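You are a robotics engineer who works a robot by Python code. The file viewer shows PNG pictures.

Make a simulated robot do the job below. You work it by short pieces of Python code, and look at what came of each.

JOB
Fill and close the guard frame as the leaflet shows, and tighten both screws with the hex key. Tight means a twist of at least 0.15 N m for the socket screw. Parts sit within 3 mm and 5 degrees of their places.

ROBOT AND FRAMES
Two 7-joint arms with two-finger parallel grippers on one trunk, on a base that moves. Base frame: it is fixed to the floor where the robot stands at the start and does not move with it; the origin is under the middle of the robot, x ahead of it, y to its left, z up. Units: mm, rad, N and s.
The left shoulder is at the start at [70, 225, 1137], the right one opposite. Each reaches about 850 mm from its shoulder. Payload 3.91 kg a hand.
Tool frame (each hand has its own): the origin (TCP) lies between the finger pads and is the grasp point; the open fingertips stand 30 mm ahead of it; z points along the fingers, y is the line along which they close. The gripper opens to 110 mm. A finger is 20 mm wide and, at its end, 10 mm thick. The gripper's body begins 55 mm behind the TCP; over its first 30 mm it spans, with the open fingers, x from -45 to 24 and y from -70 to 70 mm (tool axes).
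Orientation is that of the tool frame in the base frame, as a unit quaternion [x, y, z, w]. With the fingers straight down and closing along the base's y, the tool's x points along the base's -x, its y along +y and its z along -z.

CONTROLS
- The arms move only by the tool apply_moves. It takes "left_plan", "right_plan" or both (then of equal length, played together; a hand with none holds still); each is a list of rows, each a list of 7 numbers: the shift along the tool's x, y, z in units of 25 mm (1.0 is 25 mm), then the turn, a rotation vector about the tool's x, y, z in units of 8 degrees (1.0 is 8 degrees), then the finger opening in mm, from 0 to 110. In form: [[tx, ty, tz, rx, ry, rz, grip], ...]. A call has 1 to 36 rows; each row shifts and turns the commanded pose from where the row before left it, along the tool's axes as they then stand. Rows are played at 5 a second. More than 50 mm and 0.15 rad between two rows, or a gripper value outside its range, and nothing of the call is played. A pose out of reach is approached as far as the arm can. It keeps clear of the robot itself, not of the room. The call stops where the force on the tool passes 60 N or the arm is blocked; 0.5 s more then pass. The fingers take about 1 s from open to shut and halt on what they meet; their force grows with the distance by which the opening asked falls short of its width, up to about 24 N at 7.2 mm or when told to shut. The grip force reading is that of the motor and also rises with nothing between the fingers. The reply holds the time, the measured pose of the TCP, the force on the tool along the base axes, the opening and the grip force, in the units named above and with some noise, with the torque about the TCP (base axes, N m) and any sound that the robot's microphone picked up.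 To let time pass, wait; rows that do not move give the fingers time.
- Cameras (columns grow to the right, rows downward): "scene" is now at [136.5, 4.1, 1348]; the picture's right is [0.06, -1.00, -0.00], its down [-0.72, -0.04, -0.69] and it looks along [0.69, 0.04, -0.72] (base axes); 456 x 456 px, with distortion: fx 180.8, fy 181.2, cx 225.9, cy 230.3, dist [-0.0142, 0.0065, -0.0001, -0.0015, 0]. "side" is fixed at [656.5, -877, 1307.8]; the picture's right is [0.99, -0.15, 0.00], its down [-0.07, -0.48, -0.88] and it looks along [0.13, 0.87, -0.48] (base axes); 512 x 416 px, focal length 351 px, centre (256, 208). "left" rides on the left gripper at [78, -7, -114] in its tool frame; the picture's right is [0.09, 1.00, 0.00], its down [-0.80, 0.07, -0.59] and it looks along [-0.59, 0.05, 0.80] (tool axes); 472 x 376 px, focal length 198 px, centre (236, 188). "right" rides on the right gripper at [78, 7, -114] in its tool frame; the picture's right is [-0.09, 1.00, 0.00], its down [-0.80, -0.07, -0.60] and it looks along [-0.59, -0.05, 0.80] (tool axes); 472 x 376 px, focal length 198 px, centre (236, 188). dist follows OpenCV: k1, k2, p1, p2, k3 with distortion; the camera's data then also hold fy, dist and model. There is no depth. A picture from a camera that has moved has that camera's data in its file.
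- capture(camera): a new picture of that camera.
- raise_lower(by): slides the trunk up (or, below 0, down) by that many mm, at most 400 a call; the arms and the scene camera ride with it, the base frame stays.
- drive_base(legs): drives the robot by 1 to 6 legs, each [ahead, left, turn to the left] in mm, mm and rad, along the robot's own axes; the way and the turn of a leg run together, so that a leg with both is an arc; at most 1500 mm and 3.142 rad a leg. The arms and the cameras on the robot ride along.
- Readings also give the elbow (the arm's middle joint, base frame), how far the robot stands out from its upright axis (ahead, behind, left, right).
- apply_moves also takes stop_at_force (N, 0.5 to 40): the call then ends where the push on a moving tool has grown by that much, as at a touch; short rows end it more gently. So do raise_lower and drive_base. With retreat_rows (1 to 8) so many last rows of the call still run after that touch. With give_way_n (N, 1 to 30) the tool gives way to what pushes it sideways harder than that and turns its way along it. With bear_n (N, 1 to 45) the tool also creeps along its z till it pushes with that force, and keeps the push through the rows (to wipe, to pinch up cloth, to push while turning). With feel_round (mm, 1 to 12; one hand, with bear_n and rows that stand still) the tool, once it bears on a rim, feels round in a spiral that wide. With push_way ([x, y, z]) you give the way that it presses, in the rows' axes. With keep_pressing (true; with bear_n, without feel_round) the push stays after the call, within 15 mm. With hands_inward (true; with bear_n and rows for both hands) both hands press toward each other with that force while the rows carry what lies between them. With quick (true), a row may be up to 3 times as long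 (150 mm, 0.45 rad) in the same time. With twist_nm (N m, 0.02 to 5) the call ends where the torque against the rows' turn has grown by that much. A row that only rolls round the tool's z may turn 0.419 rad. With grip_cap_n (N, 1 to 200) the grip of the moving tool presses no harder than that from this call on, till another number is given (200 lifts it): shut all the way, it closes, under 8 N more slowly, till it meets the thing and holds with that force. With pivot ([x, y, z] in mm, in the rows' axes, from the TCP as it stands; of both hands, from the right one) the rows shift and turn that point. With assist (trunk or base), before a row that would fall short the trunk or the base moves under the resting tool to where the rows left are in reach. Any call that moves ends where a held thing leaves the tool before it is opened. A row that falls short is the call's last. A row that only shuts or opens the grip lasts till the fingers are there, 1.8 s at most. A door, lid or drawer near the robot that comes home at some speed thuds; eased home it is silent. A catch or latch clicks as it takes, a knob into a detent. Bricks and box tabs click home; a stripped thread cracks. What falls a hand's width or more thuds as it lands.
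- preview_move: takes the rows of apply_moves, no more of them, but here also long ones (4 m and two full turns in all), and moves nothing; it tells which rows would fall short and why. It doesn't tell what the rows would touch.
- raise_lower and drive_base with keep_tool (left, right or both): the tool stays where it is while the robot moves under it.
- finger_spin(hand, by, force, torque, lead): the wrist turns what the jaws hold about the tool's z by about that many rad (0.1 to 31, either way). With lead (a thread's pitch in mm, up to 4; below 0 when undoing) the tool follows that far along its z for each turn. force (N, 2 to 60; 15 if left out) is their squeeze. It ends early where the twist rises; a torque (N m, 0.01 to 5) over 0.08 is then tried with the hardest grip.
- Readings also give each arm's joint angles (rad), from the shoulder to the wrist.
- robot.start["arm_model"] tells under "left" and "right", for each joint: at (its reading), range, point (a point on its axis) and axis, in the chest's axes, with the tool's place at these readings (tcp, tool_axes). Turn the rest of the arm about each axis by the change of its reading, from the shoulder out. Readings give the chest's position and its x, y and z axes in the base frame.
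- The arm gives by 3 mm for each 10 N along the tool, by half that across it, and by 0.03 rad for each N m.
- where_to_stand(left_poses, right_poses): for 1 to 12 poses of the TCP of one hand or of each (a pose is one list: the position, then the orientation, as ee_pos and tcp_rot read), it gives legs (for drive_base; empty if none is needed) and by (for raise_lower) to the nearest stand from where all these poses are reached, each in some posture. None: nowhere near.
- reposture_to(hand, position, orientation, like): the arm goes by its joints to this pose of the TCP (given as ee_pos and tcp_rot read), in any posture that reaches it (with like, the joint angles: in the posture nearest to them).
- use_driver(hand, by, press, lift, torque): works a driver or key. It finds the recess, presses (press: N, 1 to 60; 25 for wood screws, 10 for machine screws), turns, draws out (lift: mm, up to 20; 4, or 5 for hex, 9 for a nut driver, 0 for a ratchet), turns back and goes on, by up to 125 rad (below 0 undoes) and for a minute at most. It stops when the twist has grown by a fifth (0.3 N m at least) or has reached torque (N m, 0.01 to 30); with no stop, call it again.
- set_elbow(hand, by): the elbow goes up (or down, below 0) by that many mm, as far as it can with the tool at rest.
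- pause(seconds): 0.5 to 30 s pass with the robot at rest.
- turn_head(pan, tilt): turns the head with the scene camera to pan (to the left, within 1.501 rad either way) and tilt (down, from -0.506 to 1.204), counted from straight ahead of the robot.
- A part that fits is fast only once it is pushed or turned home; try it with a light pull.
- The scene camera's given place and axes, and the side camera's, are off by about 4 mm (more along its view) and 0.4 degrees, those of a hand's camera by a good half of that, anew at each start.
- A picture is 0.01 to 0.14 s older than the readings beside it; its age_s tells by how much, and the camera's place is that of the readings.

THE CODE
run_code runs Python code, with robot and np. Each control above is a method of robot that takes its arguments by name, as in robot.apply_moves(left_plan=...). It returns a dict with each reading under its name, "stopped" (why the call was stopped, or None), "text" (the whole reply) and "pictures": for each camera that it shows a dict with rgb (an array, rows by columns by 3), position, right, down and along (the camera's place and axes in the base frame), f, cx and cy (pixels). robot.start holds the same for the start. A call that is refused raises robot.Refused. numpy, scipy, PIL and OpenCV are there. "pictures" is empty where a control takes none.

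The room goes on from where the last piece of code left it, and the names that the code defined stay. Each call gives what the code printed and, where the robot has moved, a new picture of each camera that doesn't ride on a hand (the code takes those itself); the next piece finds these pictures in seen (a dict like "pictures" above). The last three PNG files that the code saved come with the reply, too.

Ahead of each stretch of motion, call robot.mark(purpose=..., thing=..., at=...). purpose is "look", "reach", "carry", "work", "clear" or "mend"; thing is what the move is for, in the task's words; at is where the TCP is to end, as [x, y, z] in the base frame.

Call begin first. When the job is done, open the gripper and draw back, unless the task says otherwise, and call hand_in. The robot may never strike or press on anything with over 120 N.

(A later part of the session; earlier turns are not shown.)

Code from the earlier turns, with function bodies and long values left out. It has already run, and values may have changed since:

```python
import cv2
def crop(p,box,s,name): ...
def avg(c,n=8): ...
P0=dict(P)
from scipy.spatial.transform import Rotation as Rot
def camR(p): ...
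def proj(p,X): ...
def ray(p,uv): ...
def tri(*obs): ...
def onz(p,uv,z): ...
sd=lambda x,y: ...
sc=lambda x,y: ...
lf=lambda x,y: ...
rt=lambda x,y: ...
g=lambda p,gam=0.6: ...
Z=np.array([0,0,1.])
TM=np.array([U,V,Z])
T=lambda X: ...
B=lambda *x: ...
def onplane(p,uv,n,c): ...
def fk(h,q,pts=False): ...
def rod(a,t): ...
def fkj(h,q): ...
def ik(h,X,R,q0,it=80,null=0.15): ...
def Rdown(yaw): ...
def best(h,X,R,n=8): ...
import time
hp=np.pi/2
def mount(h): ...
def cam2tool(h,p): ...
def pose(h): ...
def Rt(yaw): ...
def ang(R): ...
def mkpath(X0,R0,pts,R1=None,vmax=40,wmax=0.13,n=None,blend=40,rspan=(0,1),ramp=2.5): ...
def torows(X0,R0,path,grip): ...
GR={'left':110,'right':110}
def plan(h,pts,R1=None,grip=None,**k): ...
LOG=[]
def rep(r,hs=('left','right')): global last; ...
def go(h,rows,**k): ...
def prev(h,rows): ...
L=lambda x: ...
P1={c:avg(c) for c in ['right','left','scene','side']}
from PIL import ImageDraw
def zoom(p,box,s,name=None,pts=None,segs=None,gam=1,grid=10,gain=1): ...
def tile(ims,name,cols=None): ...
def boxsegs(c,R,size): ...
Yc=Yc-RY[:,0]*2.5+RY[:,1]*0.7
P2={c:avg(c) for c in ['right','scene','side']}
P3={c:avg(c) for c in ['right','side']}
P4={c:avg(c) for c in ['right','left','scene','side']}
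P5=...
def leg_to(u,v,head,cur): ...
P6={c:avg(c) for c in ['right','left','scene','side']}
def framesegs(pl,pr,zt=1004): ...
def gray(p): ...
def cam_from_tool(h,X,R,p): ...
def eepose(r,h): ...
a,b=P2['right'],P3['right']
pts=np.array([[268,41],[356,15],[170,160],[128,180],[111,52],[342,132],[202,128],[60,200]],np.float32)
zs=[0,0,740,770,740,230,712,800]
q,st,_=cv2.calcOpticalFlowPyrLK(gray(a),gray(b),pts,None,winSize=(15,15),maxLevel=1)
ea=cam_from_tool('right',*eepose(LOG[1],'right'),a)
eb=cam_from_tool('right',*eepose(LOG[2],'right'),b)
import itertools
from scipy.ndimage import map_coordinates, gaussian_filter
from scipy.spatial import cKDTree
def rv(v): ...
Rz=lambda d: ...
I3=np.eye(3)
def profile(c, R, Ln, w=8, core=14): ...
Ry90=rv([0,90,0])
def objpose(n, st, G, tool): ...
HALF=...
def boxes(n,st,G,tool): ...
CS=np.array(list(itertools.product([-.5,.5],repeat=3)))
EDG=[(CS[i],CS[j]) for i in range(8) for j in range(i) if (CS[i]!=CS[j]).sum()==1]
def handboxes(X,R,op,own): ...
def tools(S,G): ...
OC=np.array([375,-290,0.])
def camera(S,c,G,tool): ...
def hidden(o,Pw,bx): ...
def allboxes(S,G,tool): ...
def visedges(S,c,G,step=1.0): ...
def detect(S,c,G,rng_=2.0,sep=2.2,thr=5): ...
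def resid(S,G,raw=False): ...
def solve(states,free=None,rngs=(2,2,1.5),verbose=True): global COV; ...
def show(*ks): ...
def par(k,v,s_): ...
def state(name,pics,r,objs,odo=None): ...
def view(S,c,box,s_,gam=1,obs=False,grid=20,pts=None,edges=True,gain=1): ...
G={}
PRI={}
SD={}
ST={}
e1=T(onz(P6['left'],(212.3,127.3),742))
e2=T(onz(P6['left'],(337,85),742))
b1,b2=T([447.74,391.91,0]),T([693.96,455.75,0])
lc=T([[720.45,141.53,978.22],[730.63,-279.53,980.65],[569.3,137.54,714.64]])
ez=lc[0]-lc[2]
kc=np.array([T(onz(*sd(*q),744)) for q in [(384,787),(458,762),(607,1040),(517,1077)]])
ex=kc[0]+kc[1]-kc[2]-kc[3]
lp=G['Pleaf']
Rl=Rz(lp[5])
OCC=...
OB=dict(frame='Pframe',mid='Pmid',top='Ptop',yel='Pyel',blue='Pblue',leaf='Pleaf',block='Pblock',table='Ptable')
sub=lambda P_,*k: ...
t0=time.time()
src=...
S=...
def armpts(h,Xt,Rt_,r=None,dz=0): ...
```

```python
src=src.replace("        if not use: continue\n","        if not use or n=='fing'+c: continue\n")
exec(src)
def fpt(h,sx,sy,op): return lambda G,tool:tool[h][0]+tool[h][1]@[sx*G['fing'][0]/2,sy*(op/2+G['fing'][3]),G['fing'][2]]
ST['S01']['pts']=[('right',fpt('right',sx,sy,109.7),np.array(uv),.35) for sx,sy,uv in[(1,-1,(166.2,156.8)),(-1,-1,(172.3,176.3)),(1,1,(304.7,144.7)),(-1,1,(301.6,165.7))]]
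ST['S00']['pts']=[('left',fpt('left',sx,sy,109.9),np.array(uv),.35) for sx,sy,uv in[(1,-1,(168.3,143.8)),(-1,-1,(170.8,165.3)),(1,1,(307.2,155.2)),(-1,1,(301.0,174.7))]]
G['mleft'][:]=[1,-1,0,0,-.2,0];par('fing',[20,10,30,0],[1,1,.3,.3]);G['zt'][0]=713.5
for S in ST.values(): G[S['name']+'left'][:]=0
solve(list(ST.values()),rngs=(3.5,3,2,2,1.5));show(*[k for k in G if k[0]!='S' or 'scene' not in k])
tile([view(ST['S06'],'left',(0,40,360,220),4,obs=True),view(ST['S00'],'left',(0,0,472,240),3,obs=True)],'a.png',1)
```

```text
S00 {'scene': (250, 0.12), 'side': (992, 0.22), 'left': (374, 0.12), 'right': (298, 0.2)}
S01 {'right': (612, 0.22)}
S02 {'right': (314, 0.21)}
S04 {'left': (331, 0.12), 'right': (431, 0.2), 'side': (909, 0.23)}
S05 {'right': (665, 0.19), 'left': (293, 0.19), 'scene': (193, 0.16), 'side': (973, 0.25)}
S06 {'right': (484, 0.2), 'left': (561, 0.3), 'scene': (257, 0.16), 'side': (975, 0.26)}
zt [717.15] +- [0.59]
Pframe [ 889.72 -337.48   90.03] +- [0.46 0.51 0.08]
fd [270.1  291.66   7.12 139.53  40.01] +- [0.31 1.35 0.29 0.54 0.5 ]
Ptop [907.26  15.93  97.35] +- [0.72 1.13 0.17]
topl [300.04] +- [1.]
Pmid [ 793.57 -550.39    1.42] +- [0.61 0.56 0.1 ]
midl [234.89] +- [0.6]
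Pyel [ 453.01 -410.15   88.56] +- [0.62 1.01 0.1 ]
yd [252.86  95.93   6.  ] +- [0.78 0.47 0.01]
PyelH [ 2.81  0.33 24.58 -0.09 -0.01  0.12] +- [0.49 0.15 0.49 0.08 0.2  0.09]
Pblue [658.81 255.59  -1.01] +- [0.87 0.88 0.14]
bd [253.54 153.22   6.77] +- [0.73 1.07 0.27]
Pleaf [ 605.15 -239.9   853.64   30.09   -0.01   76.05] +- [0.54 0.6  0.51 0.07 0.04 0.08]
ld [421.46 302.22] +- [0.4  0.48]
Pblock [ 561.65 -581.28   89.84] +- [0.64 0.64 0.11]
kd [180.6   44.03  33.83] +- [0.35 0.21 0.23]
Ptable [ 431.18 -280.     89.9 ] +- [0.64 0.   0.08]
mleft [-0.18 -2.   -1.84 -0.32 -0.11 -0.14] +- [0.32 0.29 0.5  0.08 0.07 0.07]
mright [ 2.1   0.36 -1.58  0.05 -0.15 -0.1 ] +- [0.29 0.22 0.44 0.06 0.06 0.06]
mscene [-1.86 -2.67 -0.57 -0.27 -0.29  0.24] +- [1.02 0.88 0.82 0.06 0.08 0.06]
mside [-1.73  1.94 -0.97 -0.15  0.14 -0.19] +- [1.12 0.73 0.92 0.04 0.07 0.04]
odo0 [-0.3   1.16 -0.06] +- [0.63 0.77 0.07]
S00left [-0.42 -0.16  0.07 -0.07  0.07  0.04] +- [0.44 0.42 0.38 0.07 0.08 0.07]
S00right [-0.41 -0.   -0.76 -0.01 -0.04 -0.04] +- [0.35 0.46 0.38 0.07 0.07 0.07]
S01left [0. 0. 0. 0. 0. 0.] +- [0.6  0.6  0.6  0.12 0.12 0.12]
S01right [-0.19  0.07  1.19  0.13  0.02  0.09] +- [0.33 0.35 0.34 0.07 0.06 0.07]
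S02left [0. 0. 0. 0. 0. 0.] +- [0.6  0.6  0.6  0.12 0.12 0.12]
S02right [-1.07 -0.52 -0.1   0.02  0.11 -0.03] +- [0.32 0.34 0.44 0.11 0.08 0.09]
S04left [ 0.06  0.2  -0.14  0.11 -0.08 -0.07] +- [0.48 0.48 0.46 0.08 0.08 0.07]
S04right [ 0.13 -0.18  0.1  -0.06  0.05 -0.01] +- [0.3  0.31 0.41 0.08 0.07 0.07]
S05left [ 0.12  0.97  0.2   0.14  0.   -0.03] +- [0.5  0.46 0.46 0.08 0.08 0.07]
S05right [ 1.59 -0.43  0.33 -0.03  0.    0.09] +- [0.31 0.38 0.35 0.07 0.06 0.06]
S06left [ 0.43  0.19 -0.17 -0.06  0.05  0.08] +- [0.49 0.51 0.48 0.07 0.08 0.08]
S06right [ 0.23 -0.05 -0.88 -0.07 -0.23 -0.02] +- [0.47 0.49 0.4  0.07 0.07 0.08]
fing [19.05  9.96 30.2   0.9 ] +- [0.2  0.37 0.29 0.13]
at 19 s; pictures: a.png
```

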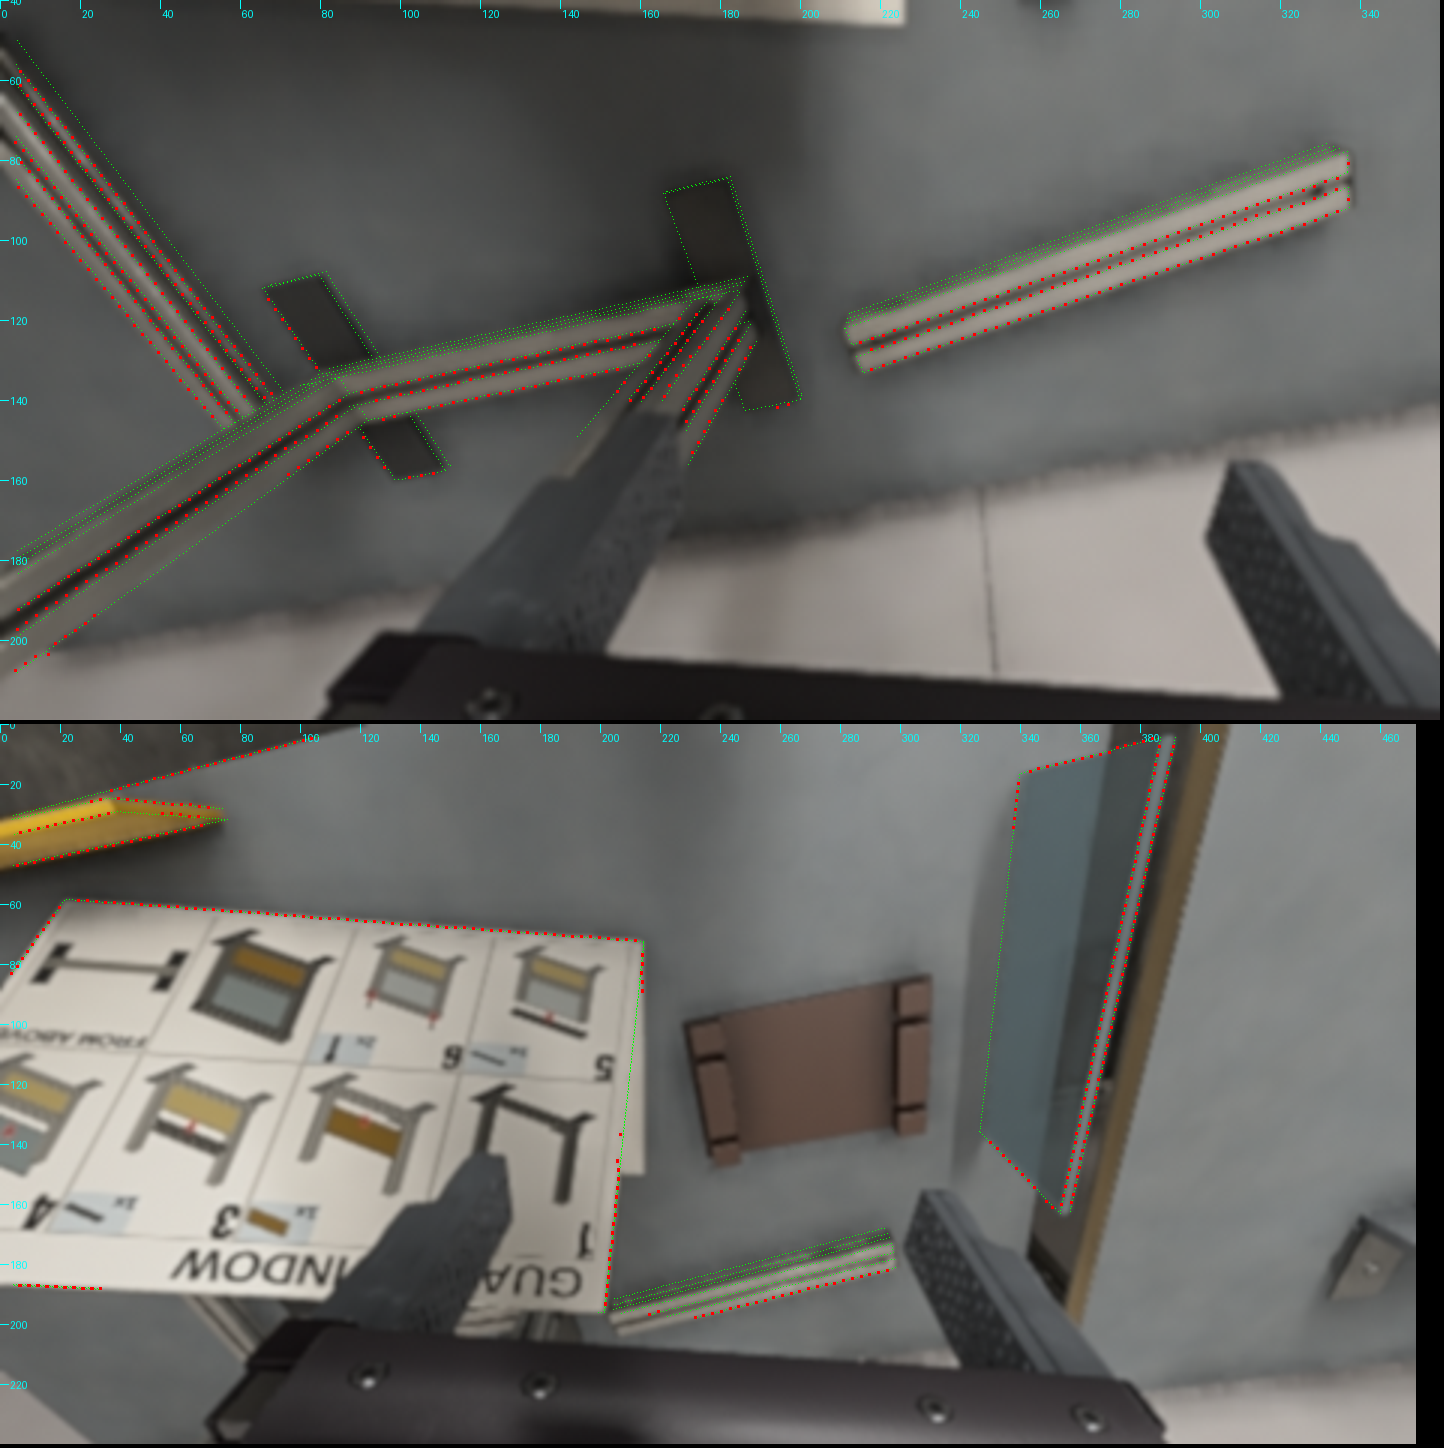

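```python
def avgpose(r,h,p):
    X,R=eepose(r,h)
    if p is None: return X,R
    Xc,Rc=cam2tool(h,p); return (X+Xc)/2,Rot.from_matrix([R,Rc]).mean().as_matrix()
src=src.replace("X,R=eepose(r,h);S['tool']","X,R=avgpose(r,h,pics.get(h));S['tool']");exec(src)
for S in ST.values():
    for h in('left','right'):
        X,R=avgpose(S['r'],h,S['pics'].get(h));S['tool'][h]=(T(X),TM@R)
def post(s_,key='Pframe'): return lambda G,tool=None:np.array([*G[key][:2],G['zt'][0]])+Rz(G[key][2])@[s_*G['fd'][0]/2,0,G['fd'][1]]
ST['S06']['pts']=[('right',post(-1),np.array([254.6,155.7]),.25)]
solve(list(ST.values()),rngs=(2,1.5));show('zt','Pframe','fd','PyelH','yd','mleft','mright',*[k for k in G if k[0]=='S' and 'right' in k])
def cur(h,S=None):
    S=S or list(ST.values())[-1];X,R=tools(S,G)[h];return B(X),TM.T@R
def tool_for(key,c,Ro):
    # tool pose (base) that puts the held object at table pose c,Ro
    g=G[key];R=Ro@np.diag([1.,-1,-1])@rv(g[3:]).T;return B(c-R@g[:3]),TM.T@R
ztop=G['zt'][0]+G['fd'][1];f=G['Pframe']
X1,R1=tool_for('PyelH',np.array([f[0],f[1],ztop+11+48]),Rz(f[2]+180));print(ztop,T(X1),ang(R1))
X0,R0=cur('right')
pa=mkpath(X0,R0,[X1+Z*22+B(5,-40,0),X1],R1,vmax=35)
rr=torows(X0,R0,pa,0);ll=[[0,0,0,0,0,0,36]]*len(rr)
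prev('right',torows(X0,R0,pa+mkpath(X1,R1,[X1-Z*275]),0))
robot.mark(purpose='carry',thing='yellow panel',at=L(X1-Z*270))
r=robot.apply_moves(left_plan=ll,right_plan=rr);GR['left']=36;rep(r)
def snap(name,cams=('right','left','scene','side')): return state(name,{c:avg(c) for c in cams},last,OB,ODO)
ODO=None
S=snap('S07')
tile([view(S,'right',(0,0,472,240),2.5),view(S,'left',(0,0,472,240),2.5)],'a.png',1)
```

```text
S00 {'scene': (248, 0.12), 'side': (987, 0.23), 'left': (376, 0.12), 'right': (300, 0.21)}
S01 {'right': (610, 0.22)}
S02 {'right': (320, 0.23)}
S04 {'left': (328, 0.16), 'right': (432, 0.19), 'side': (904, 0.24)}
S05 {'right': (669, 0.2), 'left': (292, 0.16), 'scene': (196, 0.16), 'side': (968, 0.25)}
S06 {'right': (482, 0.19), 'left': (562, 0.31), 'scene': (256, 0.17), 'side': (970, 0.26)}
zt [717.01] +- [0.6]
Pframe [ 890.11 -338.06   90.03] +- [0.46 0.51 0.08]
fd [270.22 288.11   6.85 139.45  40.04] +- [0.31 0.92 0.29 0.54 0.49]
PyelH [ 2.95  0.34 24.57 -0.13 -0.01  0.14] +- [0.49 0.15 0.49 0.08 0.2  0.09]
yd [252.84  95.73   6.  ] +- [0.79 0.47 0.01]
mleft [ 0.05 -2.03 -2.03 -0.28 -0.12 -0.08] +- [0.32 0.29 0.5  0.08 0.07 0.07]
mright [ 2.15  0.3  -1.62  0.04 -0.17 -0.14] +- [0.29 0.22 0.44 0.06 0.06 0.06]
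S00right [-0.37  0.57 -0.97  0.01  0.01  0.02] +- [0.35 0.46 0.38 0.07 0.07 0.07]
S01right [-0.28 -0.15  1.18  0.12  0.03  0.04] +- [0.33 0.35 0.34 0.07 0.06 0.07]
S02right [-0.66 -0.22 -0.06  0.01  0.06  0.01] +- [0.31 0.34 0.44 0.11 0.08 0.09]
S04right [ 0.37 -0.59 -0.38 -0.03  0.06 -0.03] +- [0.3  0.31 0.43 0.08 0.07 0.07]
S05right [ 0.86 -0.53 -0.14 -0.02 -0.01  0.03] +- [0.31 0.38 0.36 0.07 0.06 0.06]
S06right [ 0.31  0.13 -0.27 -0.05 -0.15 -0.06] +- [0.47 0.49 0.4  0.07 0.07 0.08]
1005.1220206836094 [ 890.39 -335.1  1088.7 ] [90.18  0.13 -0.01]
every row is in reach
t 21.9 stopped: None
["left joints allow a turn about the tool's z of: [5.411, -0.698]", "right joints allow a turn about the tool's z of: [1.745, -4.538]"]
left T [ 843.72  -57.34 1126.56] ang [-16.8   -0.11  -0.02] read-cam [-0.86 -0.29  0.54] F [-0.01 -0.41 -0.7 ] M [-0.01 -0.02 -0.02] open 36.2 0.1
   q [ 2.38  0.65 -2.52  1.94 -1.    0.44  2.39] elbow [ 623.43  108.3  1517.1 ]
right T [ 887.81 -334.21 1091.47] ang [90.28 -0.08 -0.16] read-cam [1.29 1.25 0.53] F [ 0.18 -0.47 -1.4 ] M [ 0.03 -0.01  0.03] open 5.5 24.1
   q [ 1.9   0.23 -2.01  1.51 -1.23  0.34  1.27] elbow [ 728.32 -570.3  1438.9 ]
at 22 s; pictures: scene, side, a.png
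```

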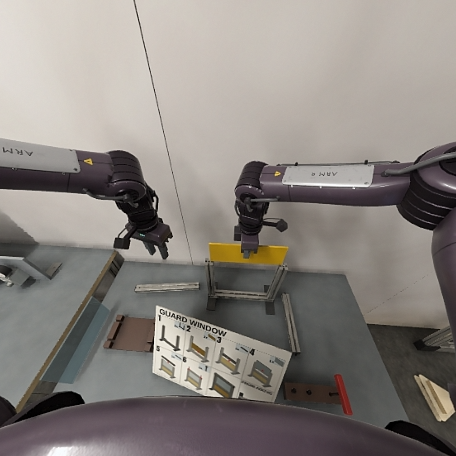

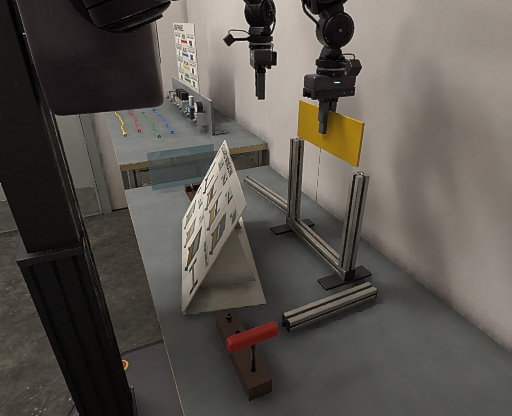

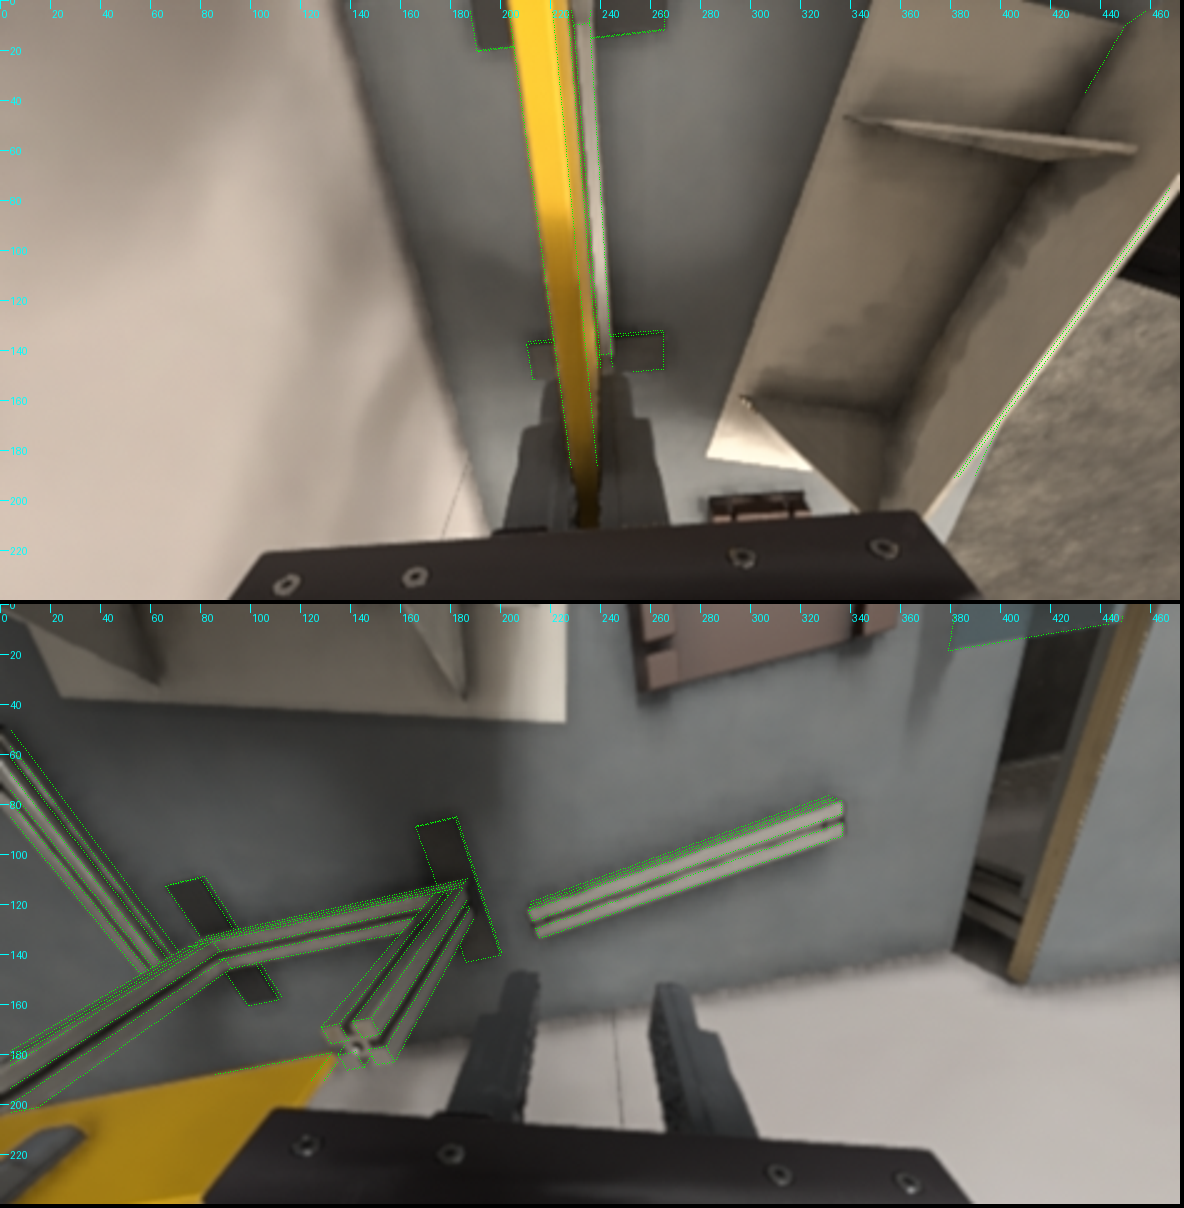

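```python
src=src.replace("(X+R@[-10,0,-80],R,np.array([72,165,56]),False)","(X+R@[-10.5,0,-81],R,np.array([70,165,53]),False)");exec(src)
def gap(S,n,Ln,hh):
    c,R=objpose(n,S['objs'][n],G,tools(S,G));f=G[S['objs']['frame']];Rf=Rz(f[2]-90)
    o=[]
    for s_ in(1,-1):
        if (R[:,0]@Rf[:,1])<0: s2=-s_
        else: s2=s_
        e=Rf.T@(c+R@[s2*Ln/2,0,-hh/2]-[f[0],f[1],G['zt'][0]+G['fd'][1]]);o.append(e)
    print('ends rel. frame top centre: L',o[0],'R',o[1],'lean',np.degrees((Rf.T@R[:,2])[:2]));return o
solve(list(ST.values()),rngs=(2,1.5));show('zt','Pframe','fd','PyelH','yd','S07right','S07left')
gap(S,'yel',G['yd'][0],G['yd'][1])
b=(115,155,165,205)
tile([view(S,'left',b,12,edges=False,gain=1.4),view(S,'left',b,12,obs=True,gain=1.4),view(S,'side',(335,145,385,195),12,edges=False),view(S,'side',(335,145,385,195),12,obs=True)],'a.png',2)
```

```text
S00 {'scene': (256, 0.12), 'side': (991, 0.22), 'left': (432, 0.14), 'right': (306, 0.22)}
S01 {'right': (614, 0.23)}
S02 {'right': (325, 0.25)}
S04 {'left': (353, 0.18), 'right': (435, 0.2), 'side': (910, 0.24)}
S05 {'right': (687, 0.19), 'left': (304, 0.18), 'scene': (192, 0.15), 'side': (971, 0.25)}
S06 {'right': (488, 0.22), 'left': (560, 0.3), 'scene': (258, 0.18), 'side': (975, 0.26)}
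S07 {'right': (273, 0.19), 'left': (666, 0.3), 'scene': (247, 0.17), 'side': (939, 0.28)}
zt [717.19] +- [0.56]
Pframe [ 890.01 -338.3    89.98] +- [0.35 0.38 0.06]
fd [270.29 289.1    7.1  139.87  40.08] +- [0.27 0.6  0.26 0.42 0.45]
PyelH [ 3.05  0.32 24.86 -0.12  0.04  0.17] +- [0.37 0.14 0.45 0.07 0.17 0.08]
yd [252.96  95.87   6.  ] +- [0.56 0.44 0.01]
S07right [-0.02 -0.06  0.56 -0.04 -0.14  0.05] +- [0.37 0.42 0.35 0.08 0.06 0.08]
S07left [ 0.07  0.22  0.   -0.06  0.02  0.03] +- [0.41 0.44 0.37 0.06 0.07 0.06]
ends rel. frame top centre: L [ -2.32 127.76  12.63] R [  -1.73 -125.2    13.81] lean [0.15 0.27]
at 22 s; pictures: a.png
```

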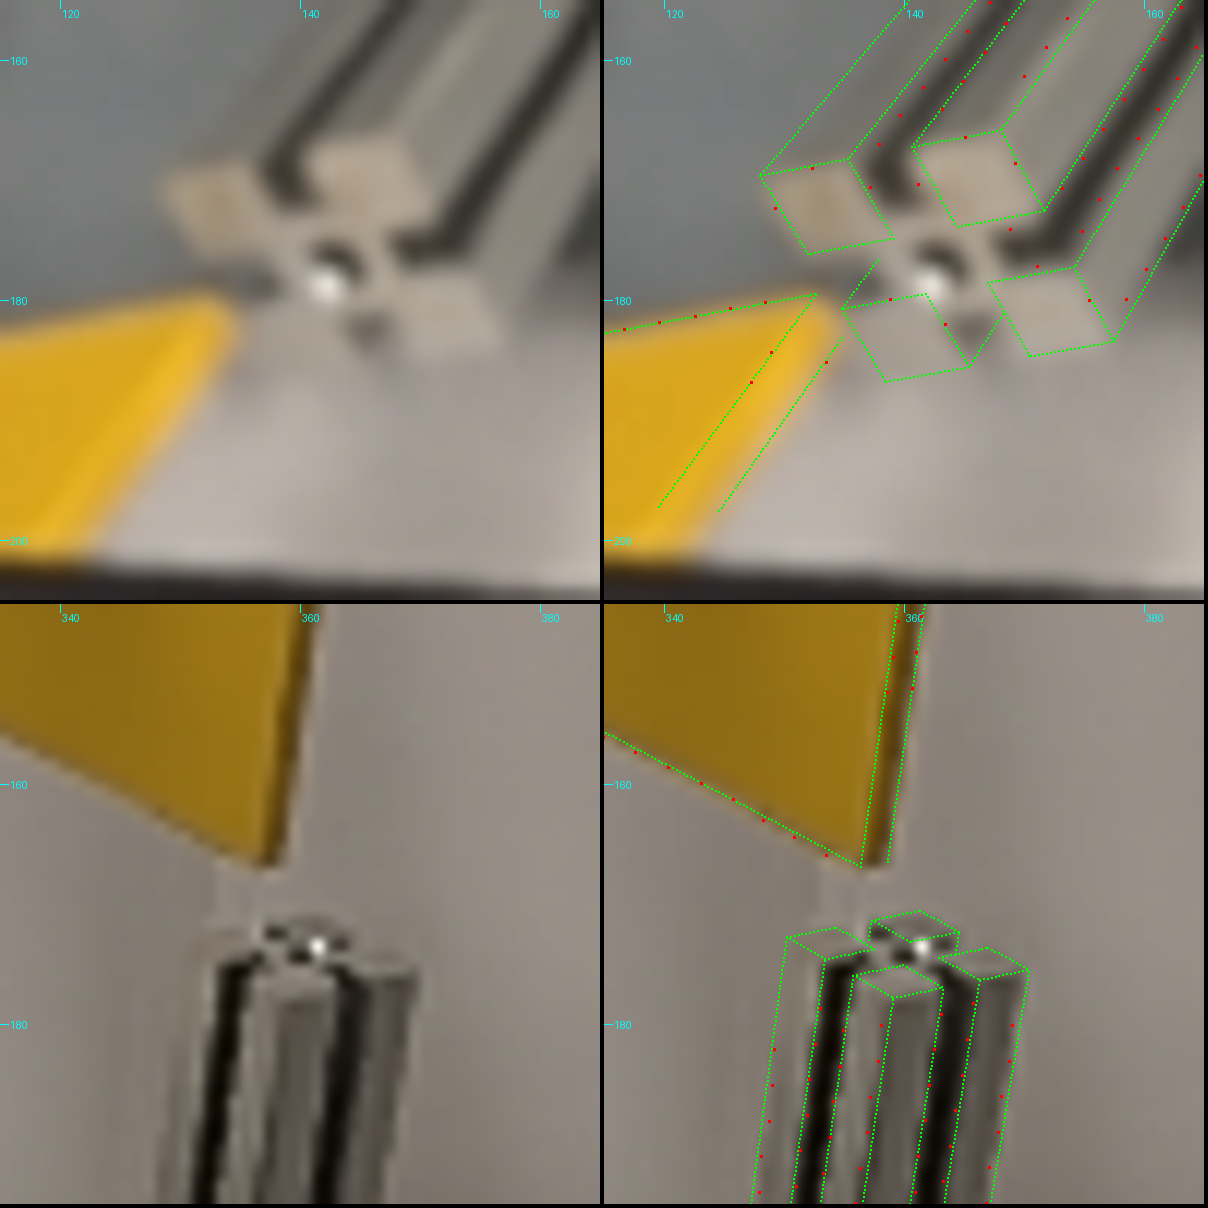

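```python
def target(n,hh,dz,S=None,yawoff=None,du=0,dv=0):
    S=S or list(ST.values())[-1];f=G[S['objs']['frame']];h,key=S['objs'][n]
    c,R=objpose(n,S['objs'][n],G,tools(S,G));yo=0 if R[1,0]>0 else 180
    return tool_for(key,np.array([f[0]+du,f[1]+dv,G['zt'][0]+G['fd'][1]+dz+hh/2]),Rz(f[2]+yo))
def rel(h,pts,R1=None,grip=None,**k):
    X0,R0=cur(h);return torows(X0,R0,mkpath(X0,R0,pts,R1,**k),GR[h] if grip is None else grip)
def fit1(S,*extra,rngs=(2,1.5)): solve([S],[S['name']+k for k in('left','right','scene')]+list(extra),rngs)
X1,R1=target('yel',G['yd'][1],3.5)
go('right',rel('right',[X1],R1,n=2))
S=snap('S08');fit1(S);gap(S,'yel',*G['yd'][:2]);show('S08right')
tile([view(S,'left',b,12,edges=False,gain=1.4),view(S,'left',b,12,obs=True,gain=1.4),view(S,'side',(335,145,385,195),12,edges=False),view(S,'side',(335,145,385,195),12,obs=True)],'a.png',2)
```

```text
t 22.8 stopped: None
["right joints allow a turn about the tool's z of: [1.745, -4.538]"]
right T [ 889.88 -335.23 1081.06] ang [90.37  0.26  0.32] read-cam [ 0.61 -0.61  0.84] F [ 0.13  0.48 -1.4 ] M [-0.04  0.    0.  ] open 5.5 23.8
   q [ 1.88  0.24 -2.02  1.51 -1.21  0.31  1.27] elbow [ 730.25 -571.55 1433.8 ]
S08 {'right': (274, 0.22), 'left': (662, 0.3), 'scene': (255, 0.18), 'side': (927, 0.28)}
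ends rel. frame top centre: L [  0.26 126.59   3.37] R [   1.1  -126.36    2.32] lean [-0.27 -0.24]
S08right [ 0.41  0.08  0.46  0.03 -0.05  0.02] +- [0.26 0.35 0.25 0.08 0.05 0.07]
at 23 s; pictures: scene, side, a.png
```

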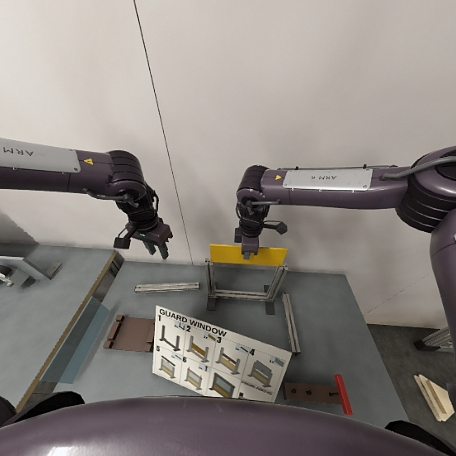

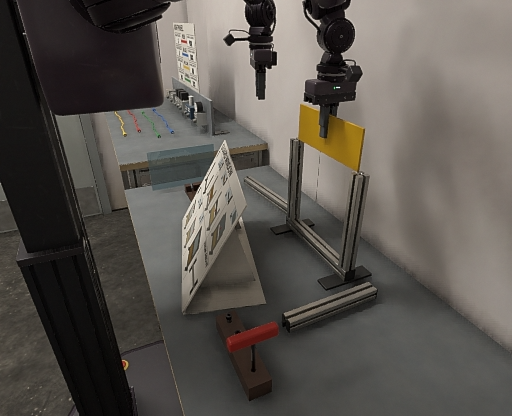

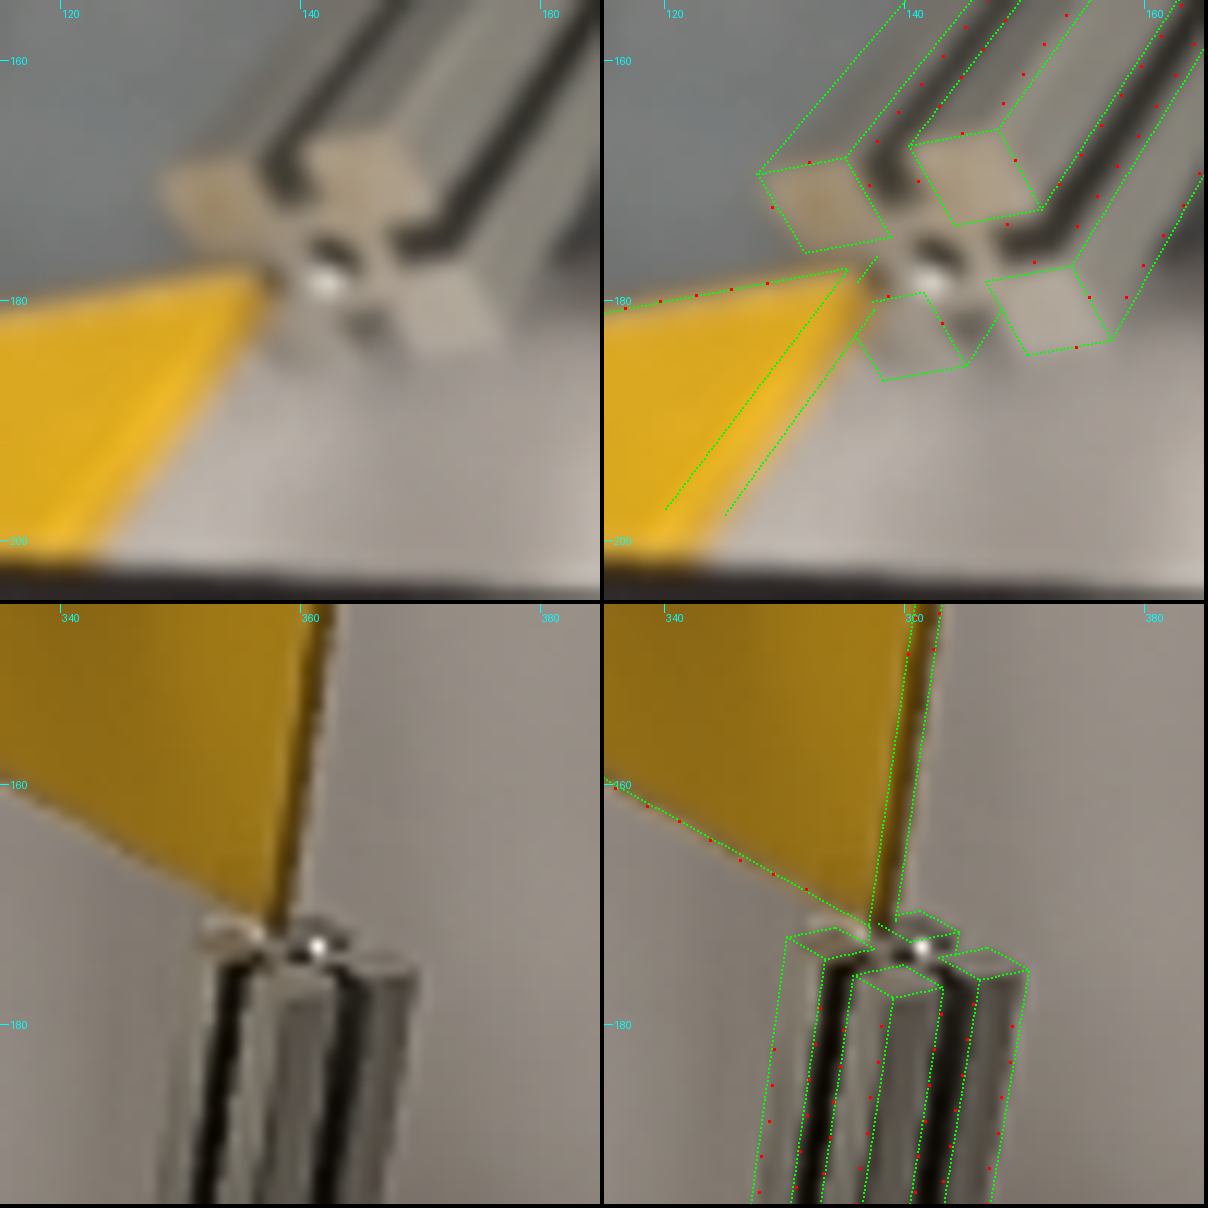

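```python
def part(h,X1,R1,k):
    X0,R0=cur(h);X=X0+(X1-X0)*[k,k,1];R=Rot.from_rotvec(k*Rot.from_matrix(R1@R0.T).as_rotvec()).as_matrix()@R0;return X,R
X1,R1=part('right',*target('yel',G['yd'][1],1.5),0.5)
X0,R0=cur('right')
rows=torows(X0,R0,[(X1,R1)]+[(X1-Z*d,R1) for d in(2,4,7,11,16,21,26)],0)
go('right',rows,stop_at_force=4)
S=snap('S09');fit1(S);gap(S,'yel',*G['yd'][:2]);show('S09right')
tile([view(S,'left',b,12,edges=False,gain=1.4),view(S,'left',b,12,obs=True,gain=1.4),view(S,'side',(335,145,385,195),12,edges=False),view(S,'side',(335,145,385,195),12,obs=True)],'a.png',2)
```

```text
t 24.8 stopped: None
["right joints allow a turn about the tool's z of: [1.745, -4.538]"]
right T [ 890.4  -337.57 1053.79] ang [90.22  0.06  0.13] read-cam [-1.44  0.29 -1.79] F [-1.23  0.44 -0.8 ] M [-0.08  0.18 -0.1 ] open 5.8 24.8
   q [ 1.82  0.23 -2.04  1.49 -1.17  0.27  1.26] elbow [ 735.   -570.88 1418.1 ]
S09 {'right': (287, 0.23), 'left': (660, 0.29), 'scene': (250, 0.17), 'side': (909, 0.29)}
ends rel. frame top centre: L [  0.11 124.9  -25.63] R [   0.09 -128.06  -26.39] lean [-0.04 -0.17]
S09right [ 0.65  0.36  0.2   0.03 -0.07  0.02] +- [0.23 0.31 0.22 0.07 0.05 0.08]
at 25 s; pictures: scene, side, a.png
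```

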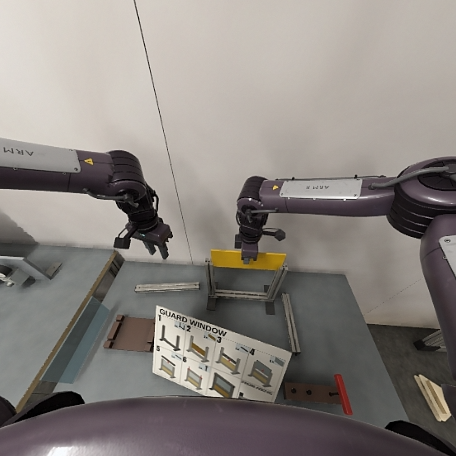

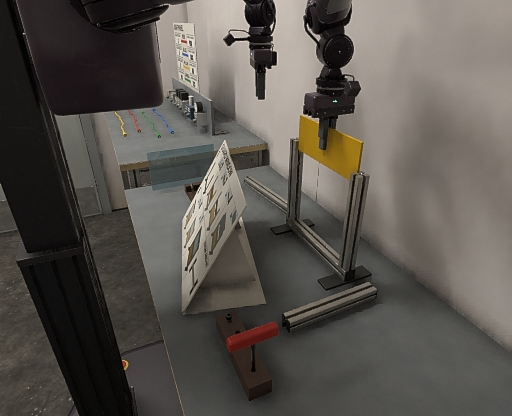

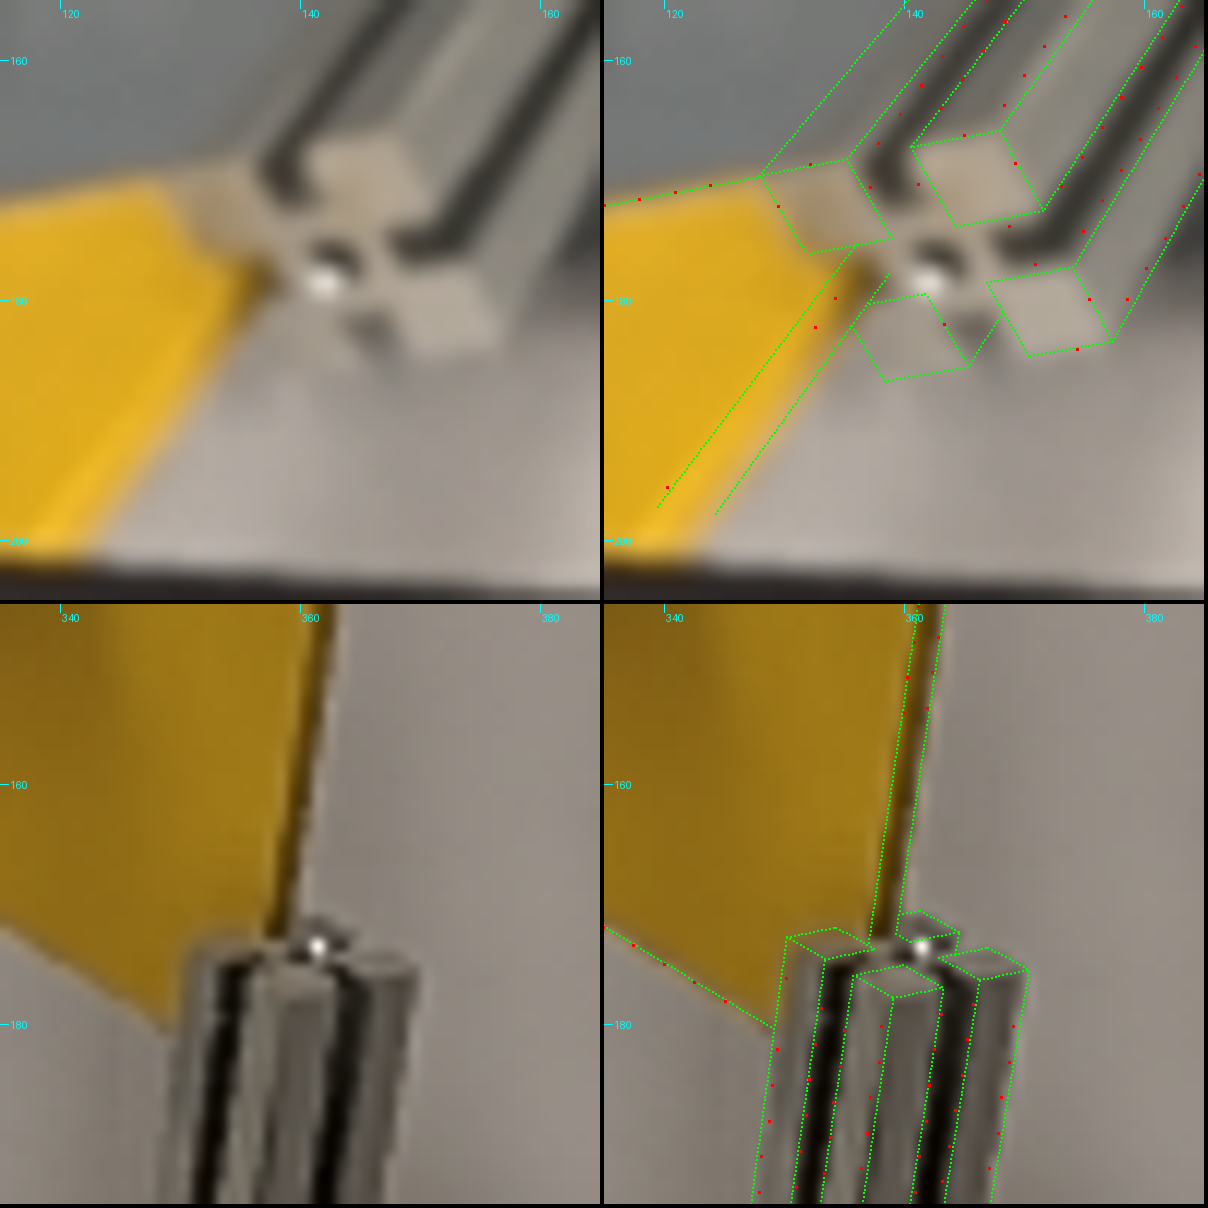

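```python
S6=ST['S06'];tl=tools(S6,G);X,R=tl['right']
pts=[X+R@[x,7,z] for x in(78,90,100,110,120) for z in(-100,-114,-130,-145)]
tile([view(S6,'side',(400,0,490,70),8,pts=pts,edges=False,gam=.6),view(S6,'scene',(310,170,400,240),8,pts=pts,edges=False,gam=.6)],'a.png')
```

```text
at 25 s; pictures: a.png
```

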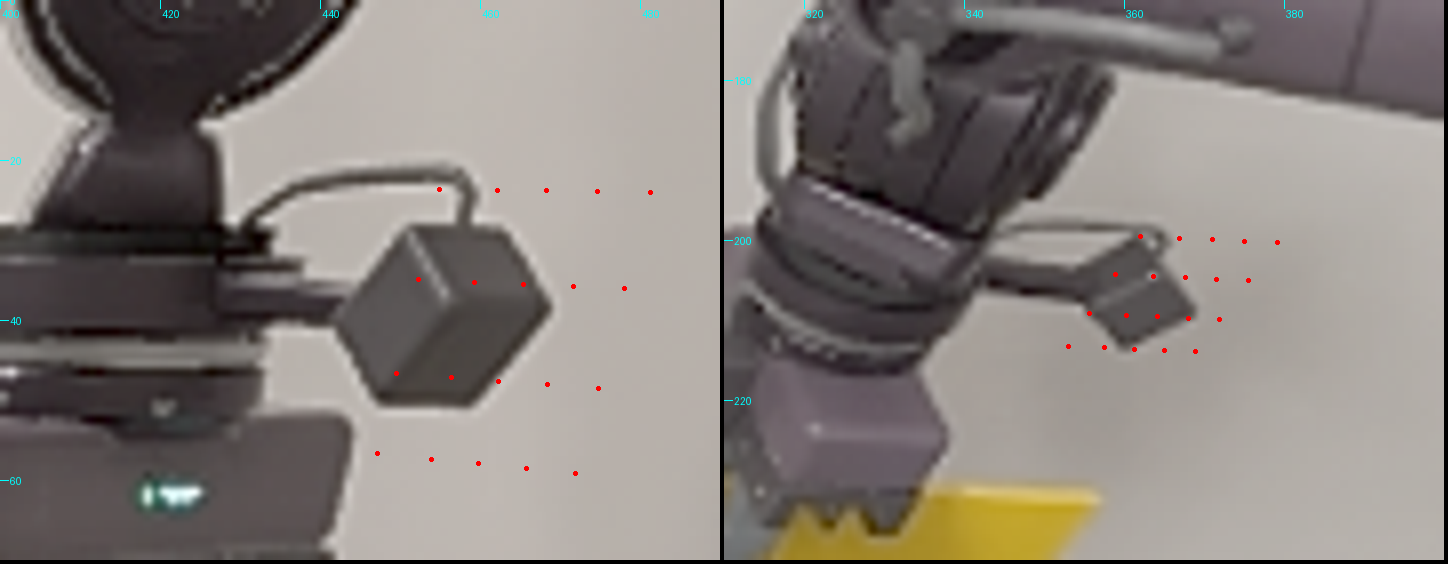

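```python
X0,R0=cur('right')
Xa,Ra=part('right',*target('yel',G['yd'][1],-40),0.7)
Xa=Xa+B(-0.3,0,0)
path=[(X0+(Xa-X0)*k/3,Ra) for k in(1,2,3)]+[(Xa-Z*d,Ra) for d in np.linspace(10,200,20)]
go('right',torows(X0,R0,path,0),stop_at_force=6)
S=snap('S10');fit1(S);gap(S,'yel',*G['yd'][:2]);show('S10right')
tile([view(S,'left',(0,80,240,220),5,gain=1.4),view(S,'side',(240,150,400,300),5)],'a.png',1)
```

```text
t 28.3 stopped: stopped in row 9 (right hand): the force on the tool changed by as much as was asked; the commanded pose now lies on the row's line, as far along as the tool got
["right joints allow a turn about the tool's z of: [1.92, -4.538]", "stopped in row 9 (right hand): the force on the tool changed by as much as was asked; the commanded pose now lies on the row's line, as far along as the tool got"]
right T [ 889.92 -335.77  988.09] ang [90.12  0.11  0.06] read-cam [ 0.54 -0.16 -0.09] F [-2.66  0.52 -2.  ] M [ 0.04  0.11 -0.01] open 5.9 24.1
   q [ 1.71  0.19 -2.11  1.42 -1.08  0.21  1.25] elbow [ 744.54 -555.77 1380.6 ]
S10 {'right': (255, 0.18), 'left': (671, 0.28), 'scene': (245, 0.19), 'side': (868, 0.3)}
ends rel. frame top centre: L [  0.37 125.45 -90.32] R [   0.09 -127.51  -90.53] lean [ 0.07 -0.05]
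S10right [ 0.41 -0.51  0.62 -0.02  0.02  0.01] +- [0.23 0.4  0.36 0.1  0.07 0.09]
at 28 s; pictures: scene, side, a.png
```

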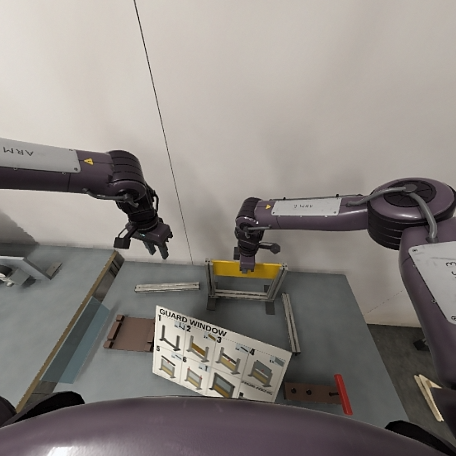

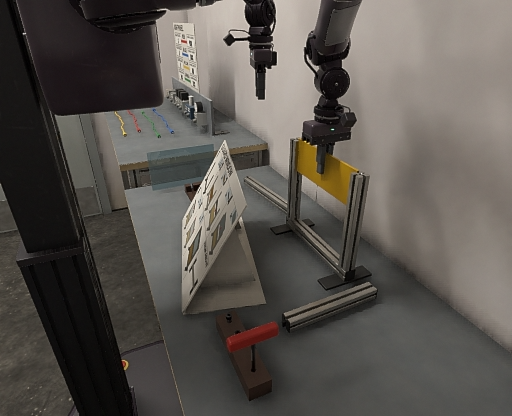

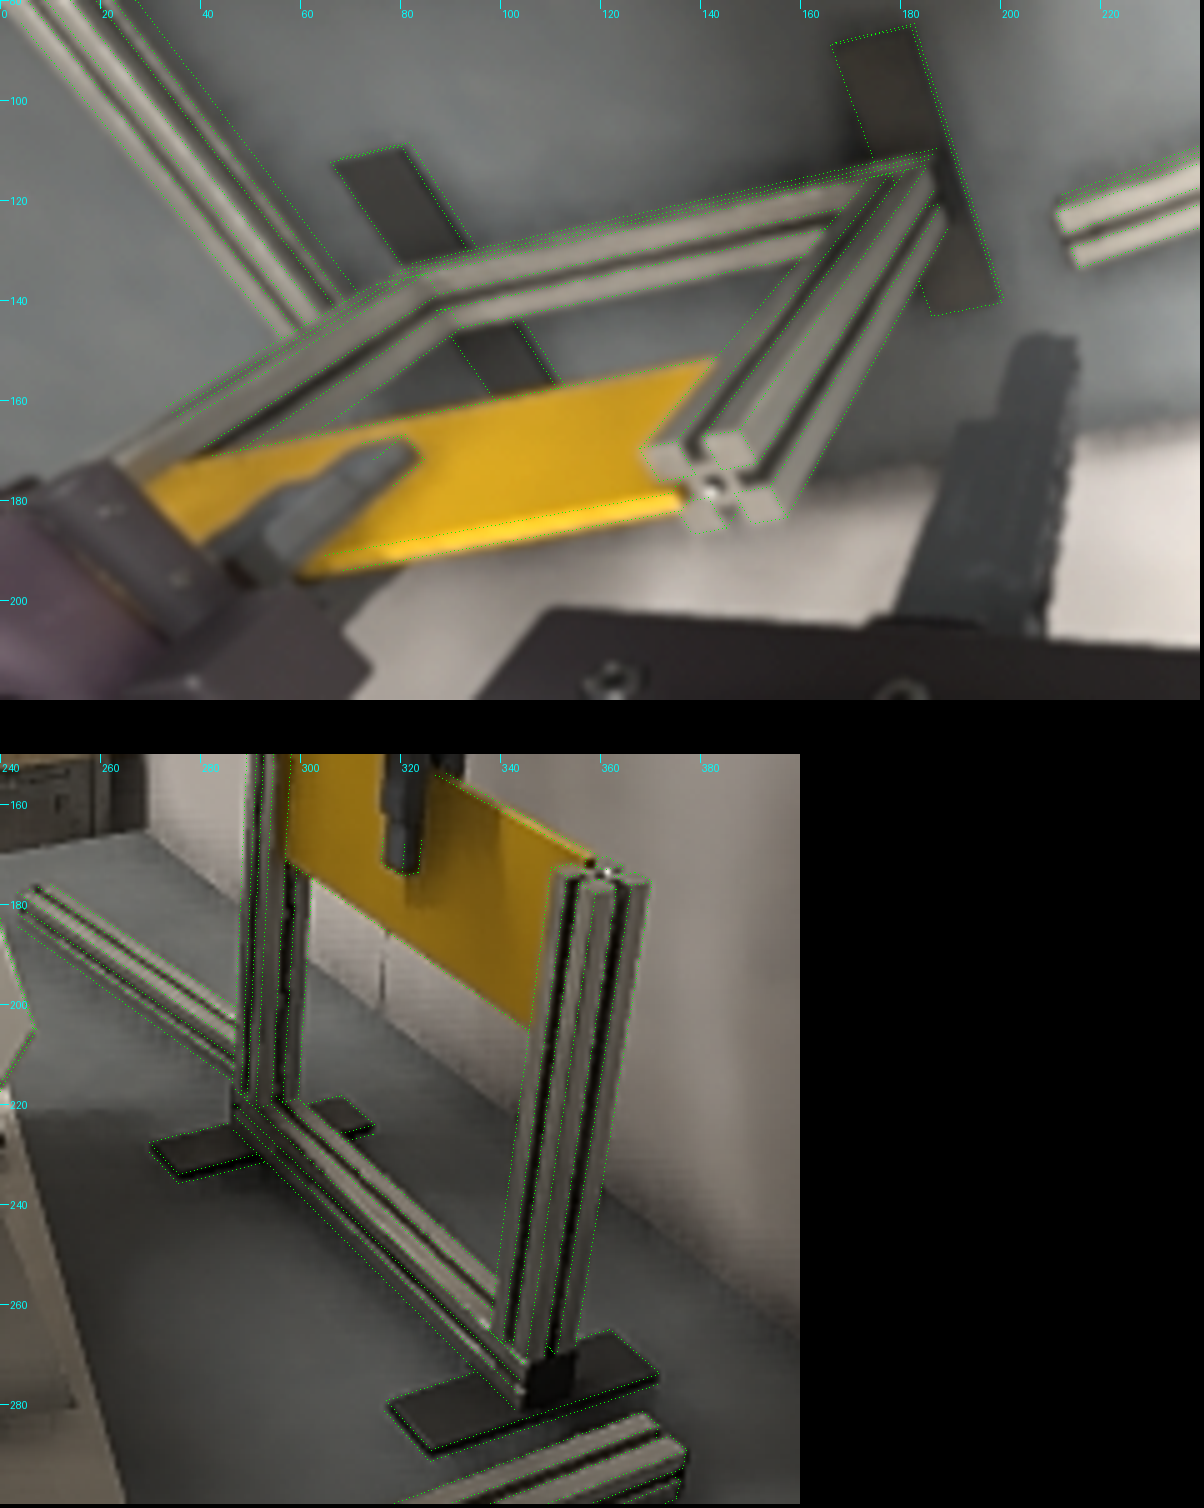

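```python
X0,R0=cur('right')
Xa=X0+B(-1.0,0.5,0)
path=[(Xa-Z*d+B(-0.002*d,0,0),R0) for d in [2,6]+list(np.arange(15,156,10))]
go('right',torows(X0,R0,path,0),stop_at_force=9)
S=snap('S11');fit1(S);gap(S,'yel',*G['yd'][:2]);show('S11right')
tile([view(S,'left',(0,80,240,220),5,gain=1.4),view(S,'side',(240,130,400,300),4)],'a.png',1)
```

```text
t 35.0 stopped: None
["right joints allow a turn about the tool's z of: [4.189, -4.363]"]
right T [ 889.96 -335.56  834.41] ang [90.2   0.02  0.15] read-cam [-0.42  0.82 -0.11] F [ 1.95  0.3  -0.7 ] M [ 0.01  0.08 -0.08] open 5.9 23.8
   q [ 1.37  0.03 -2.25  1.04 -0.87  0.14  1.13] elbow [ 738.7  -508.23 1276.7 ]
S11 {'right': (124, 0.21), 'left': (456, 0.27), 'scene': (217, 0.2), 'side': (777, 0.32)}
ends rel. frame top centre: L [  -0.52  125.81 -245.31] R [  -0.45 -127.15 -245.35] lean [ 0.08 -0.01]
S11right [ 0.14 -0.8  -0.59 -0.1  -0.01  0.05] +- [0.22 0.44 0.48 0.11 0.11 0.11]
at 35 s; pictures: scene, side, a.png
```

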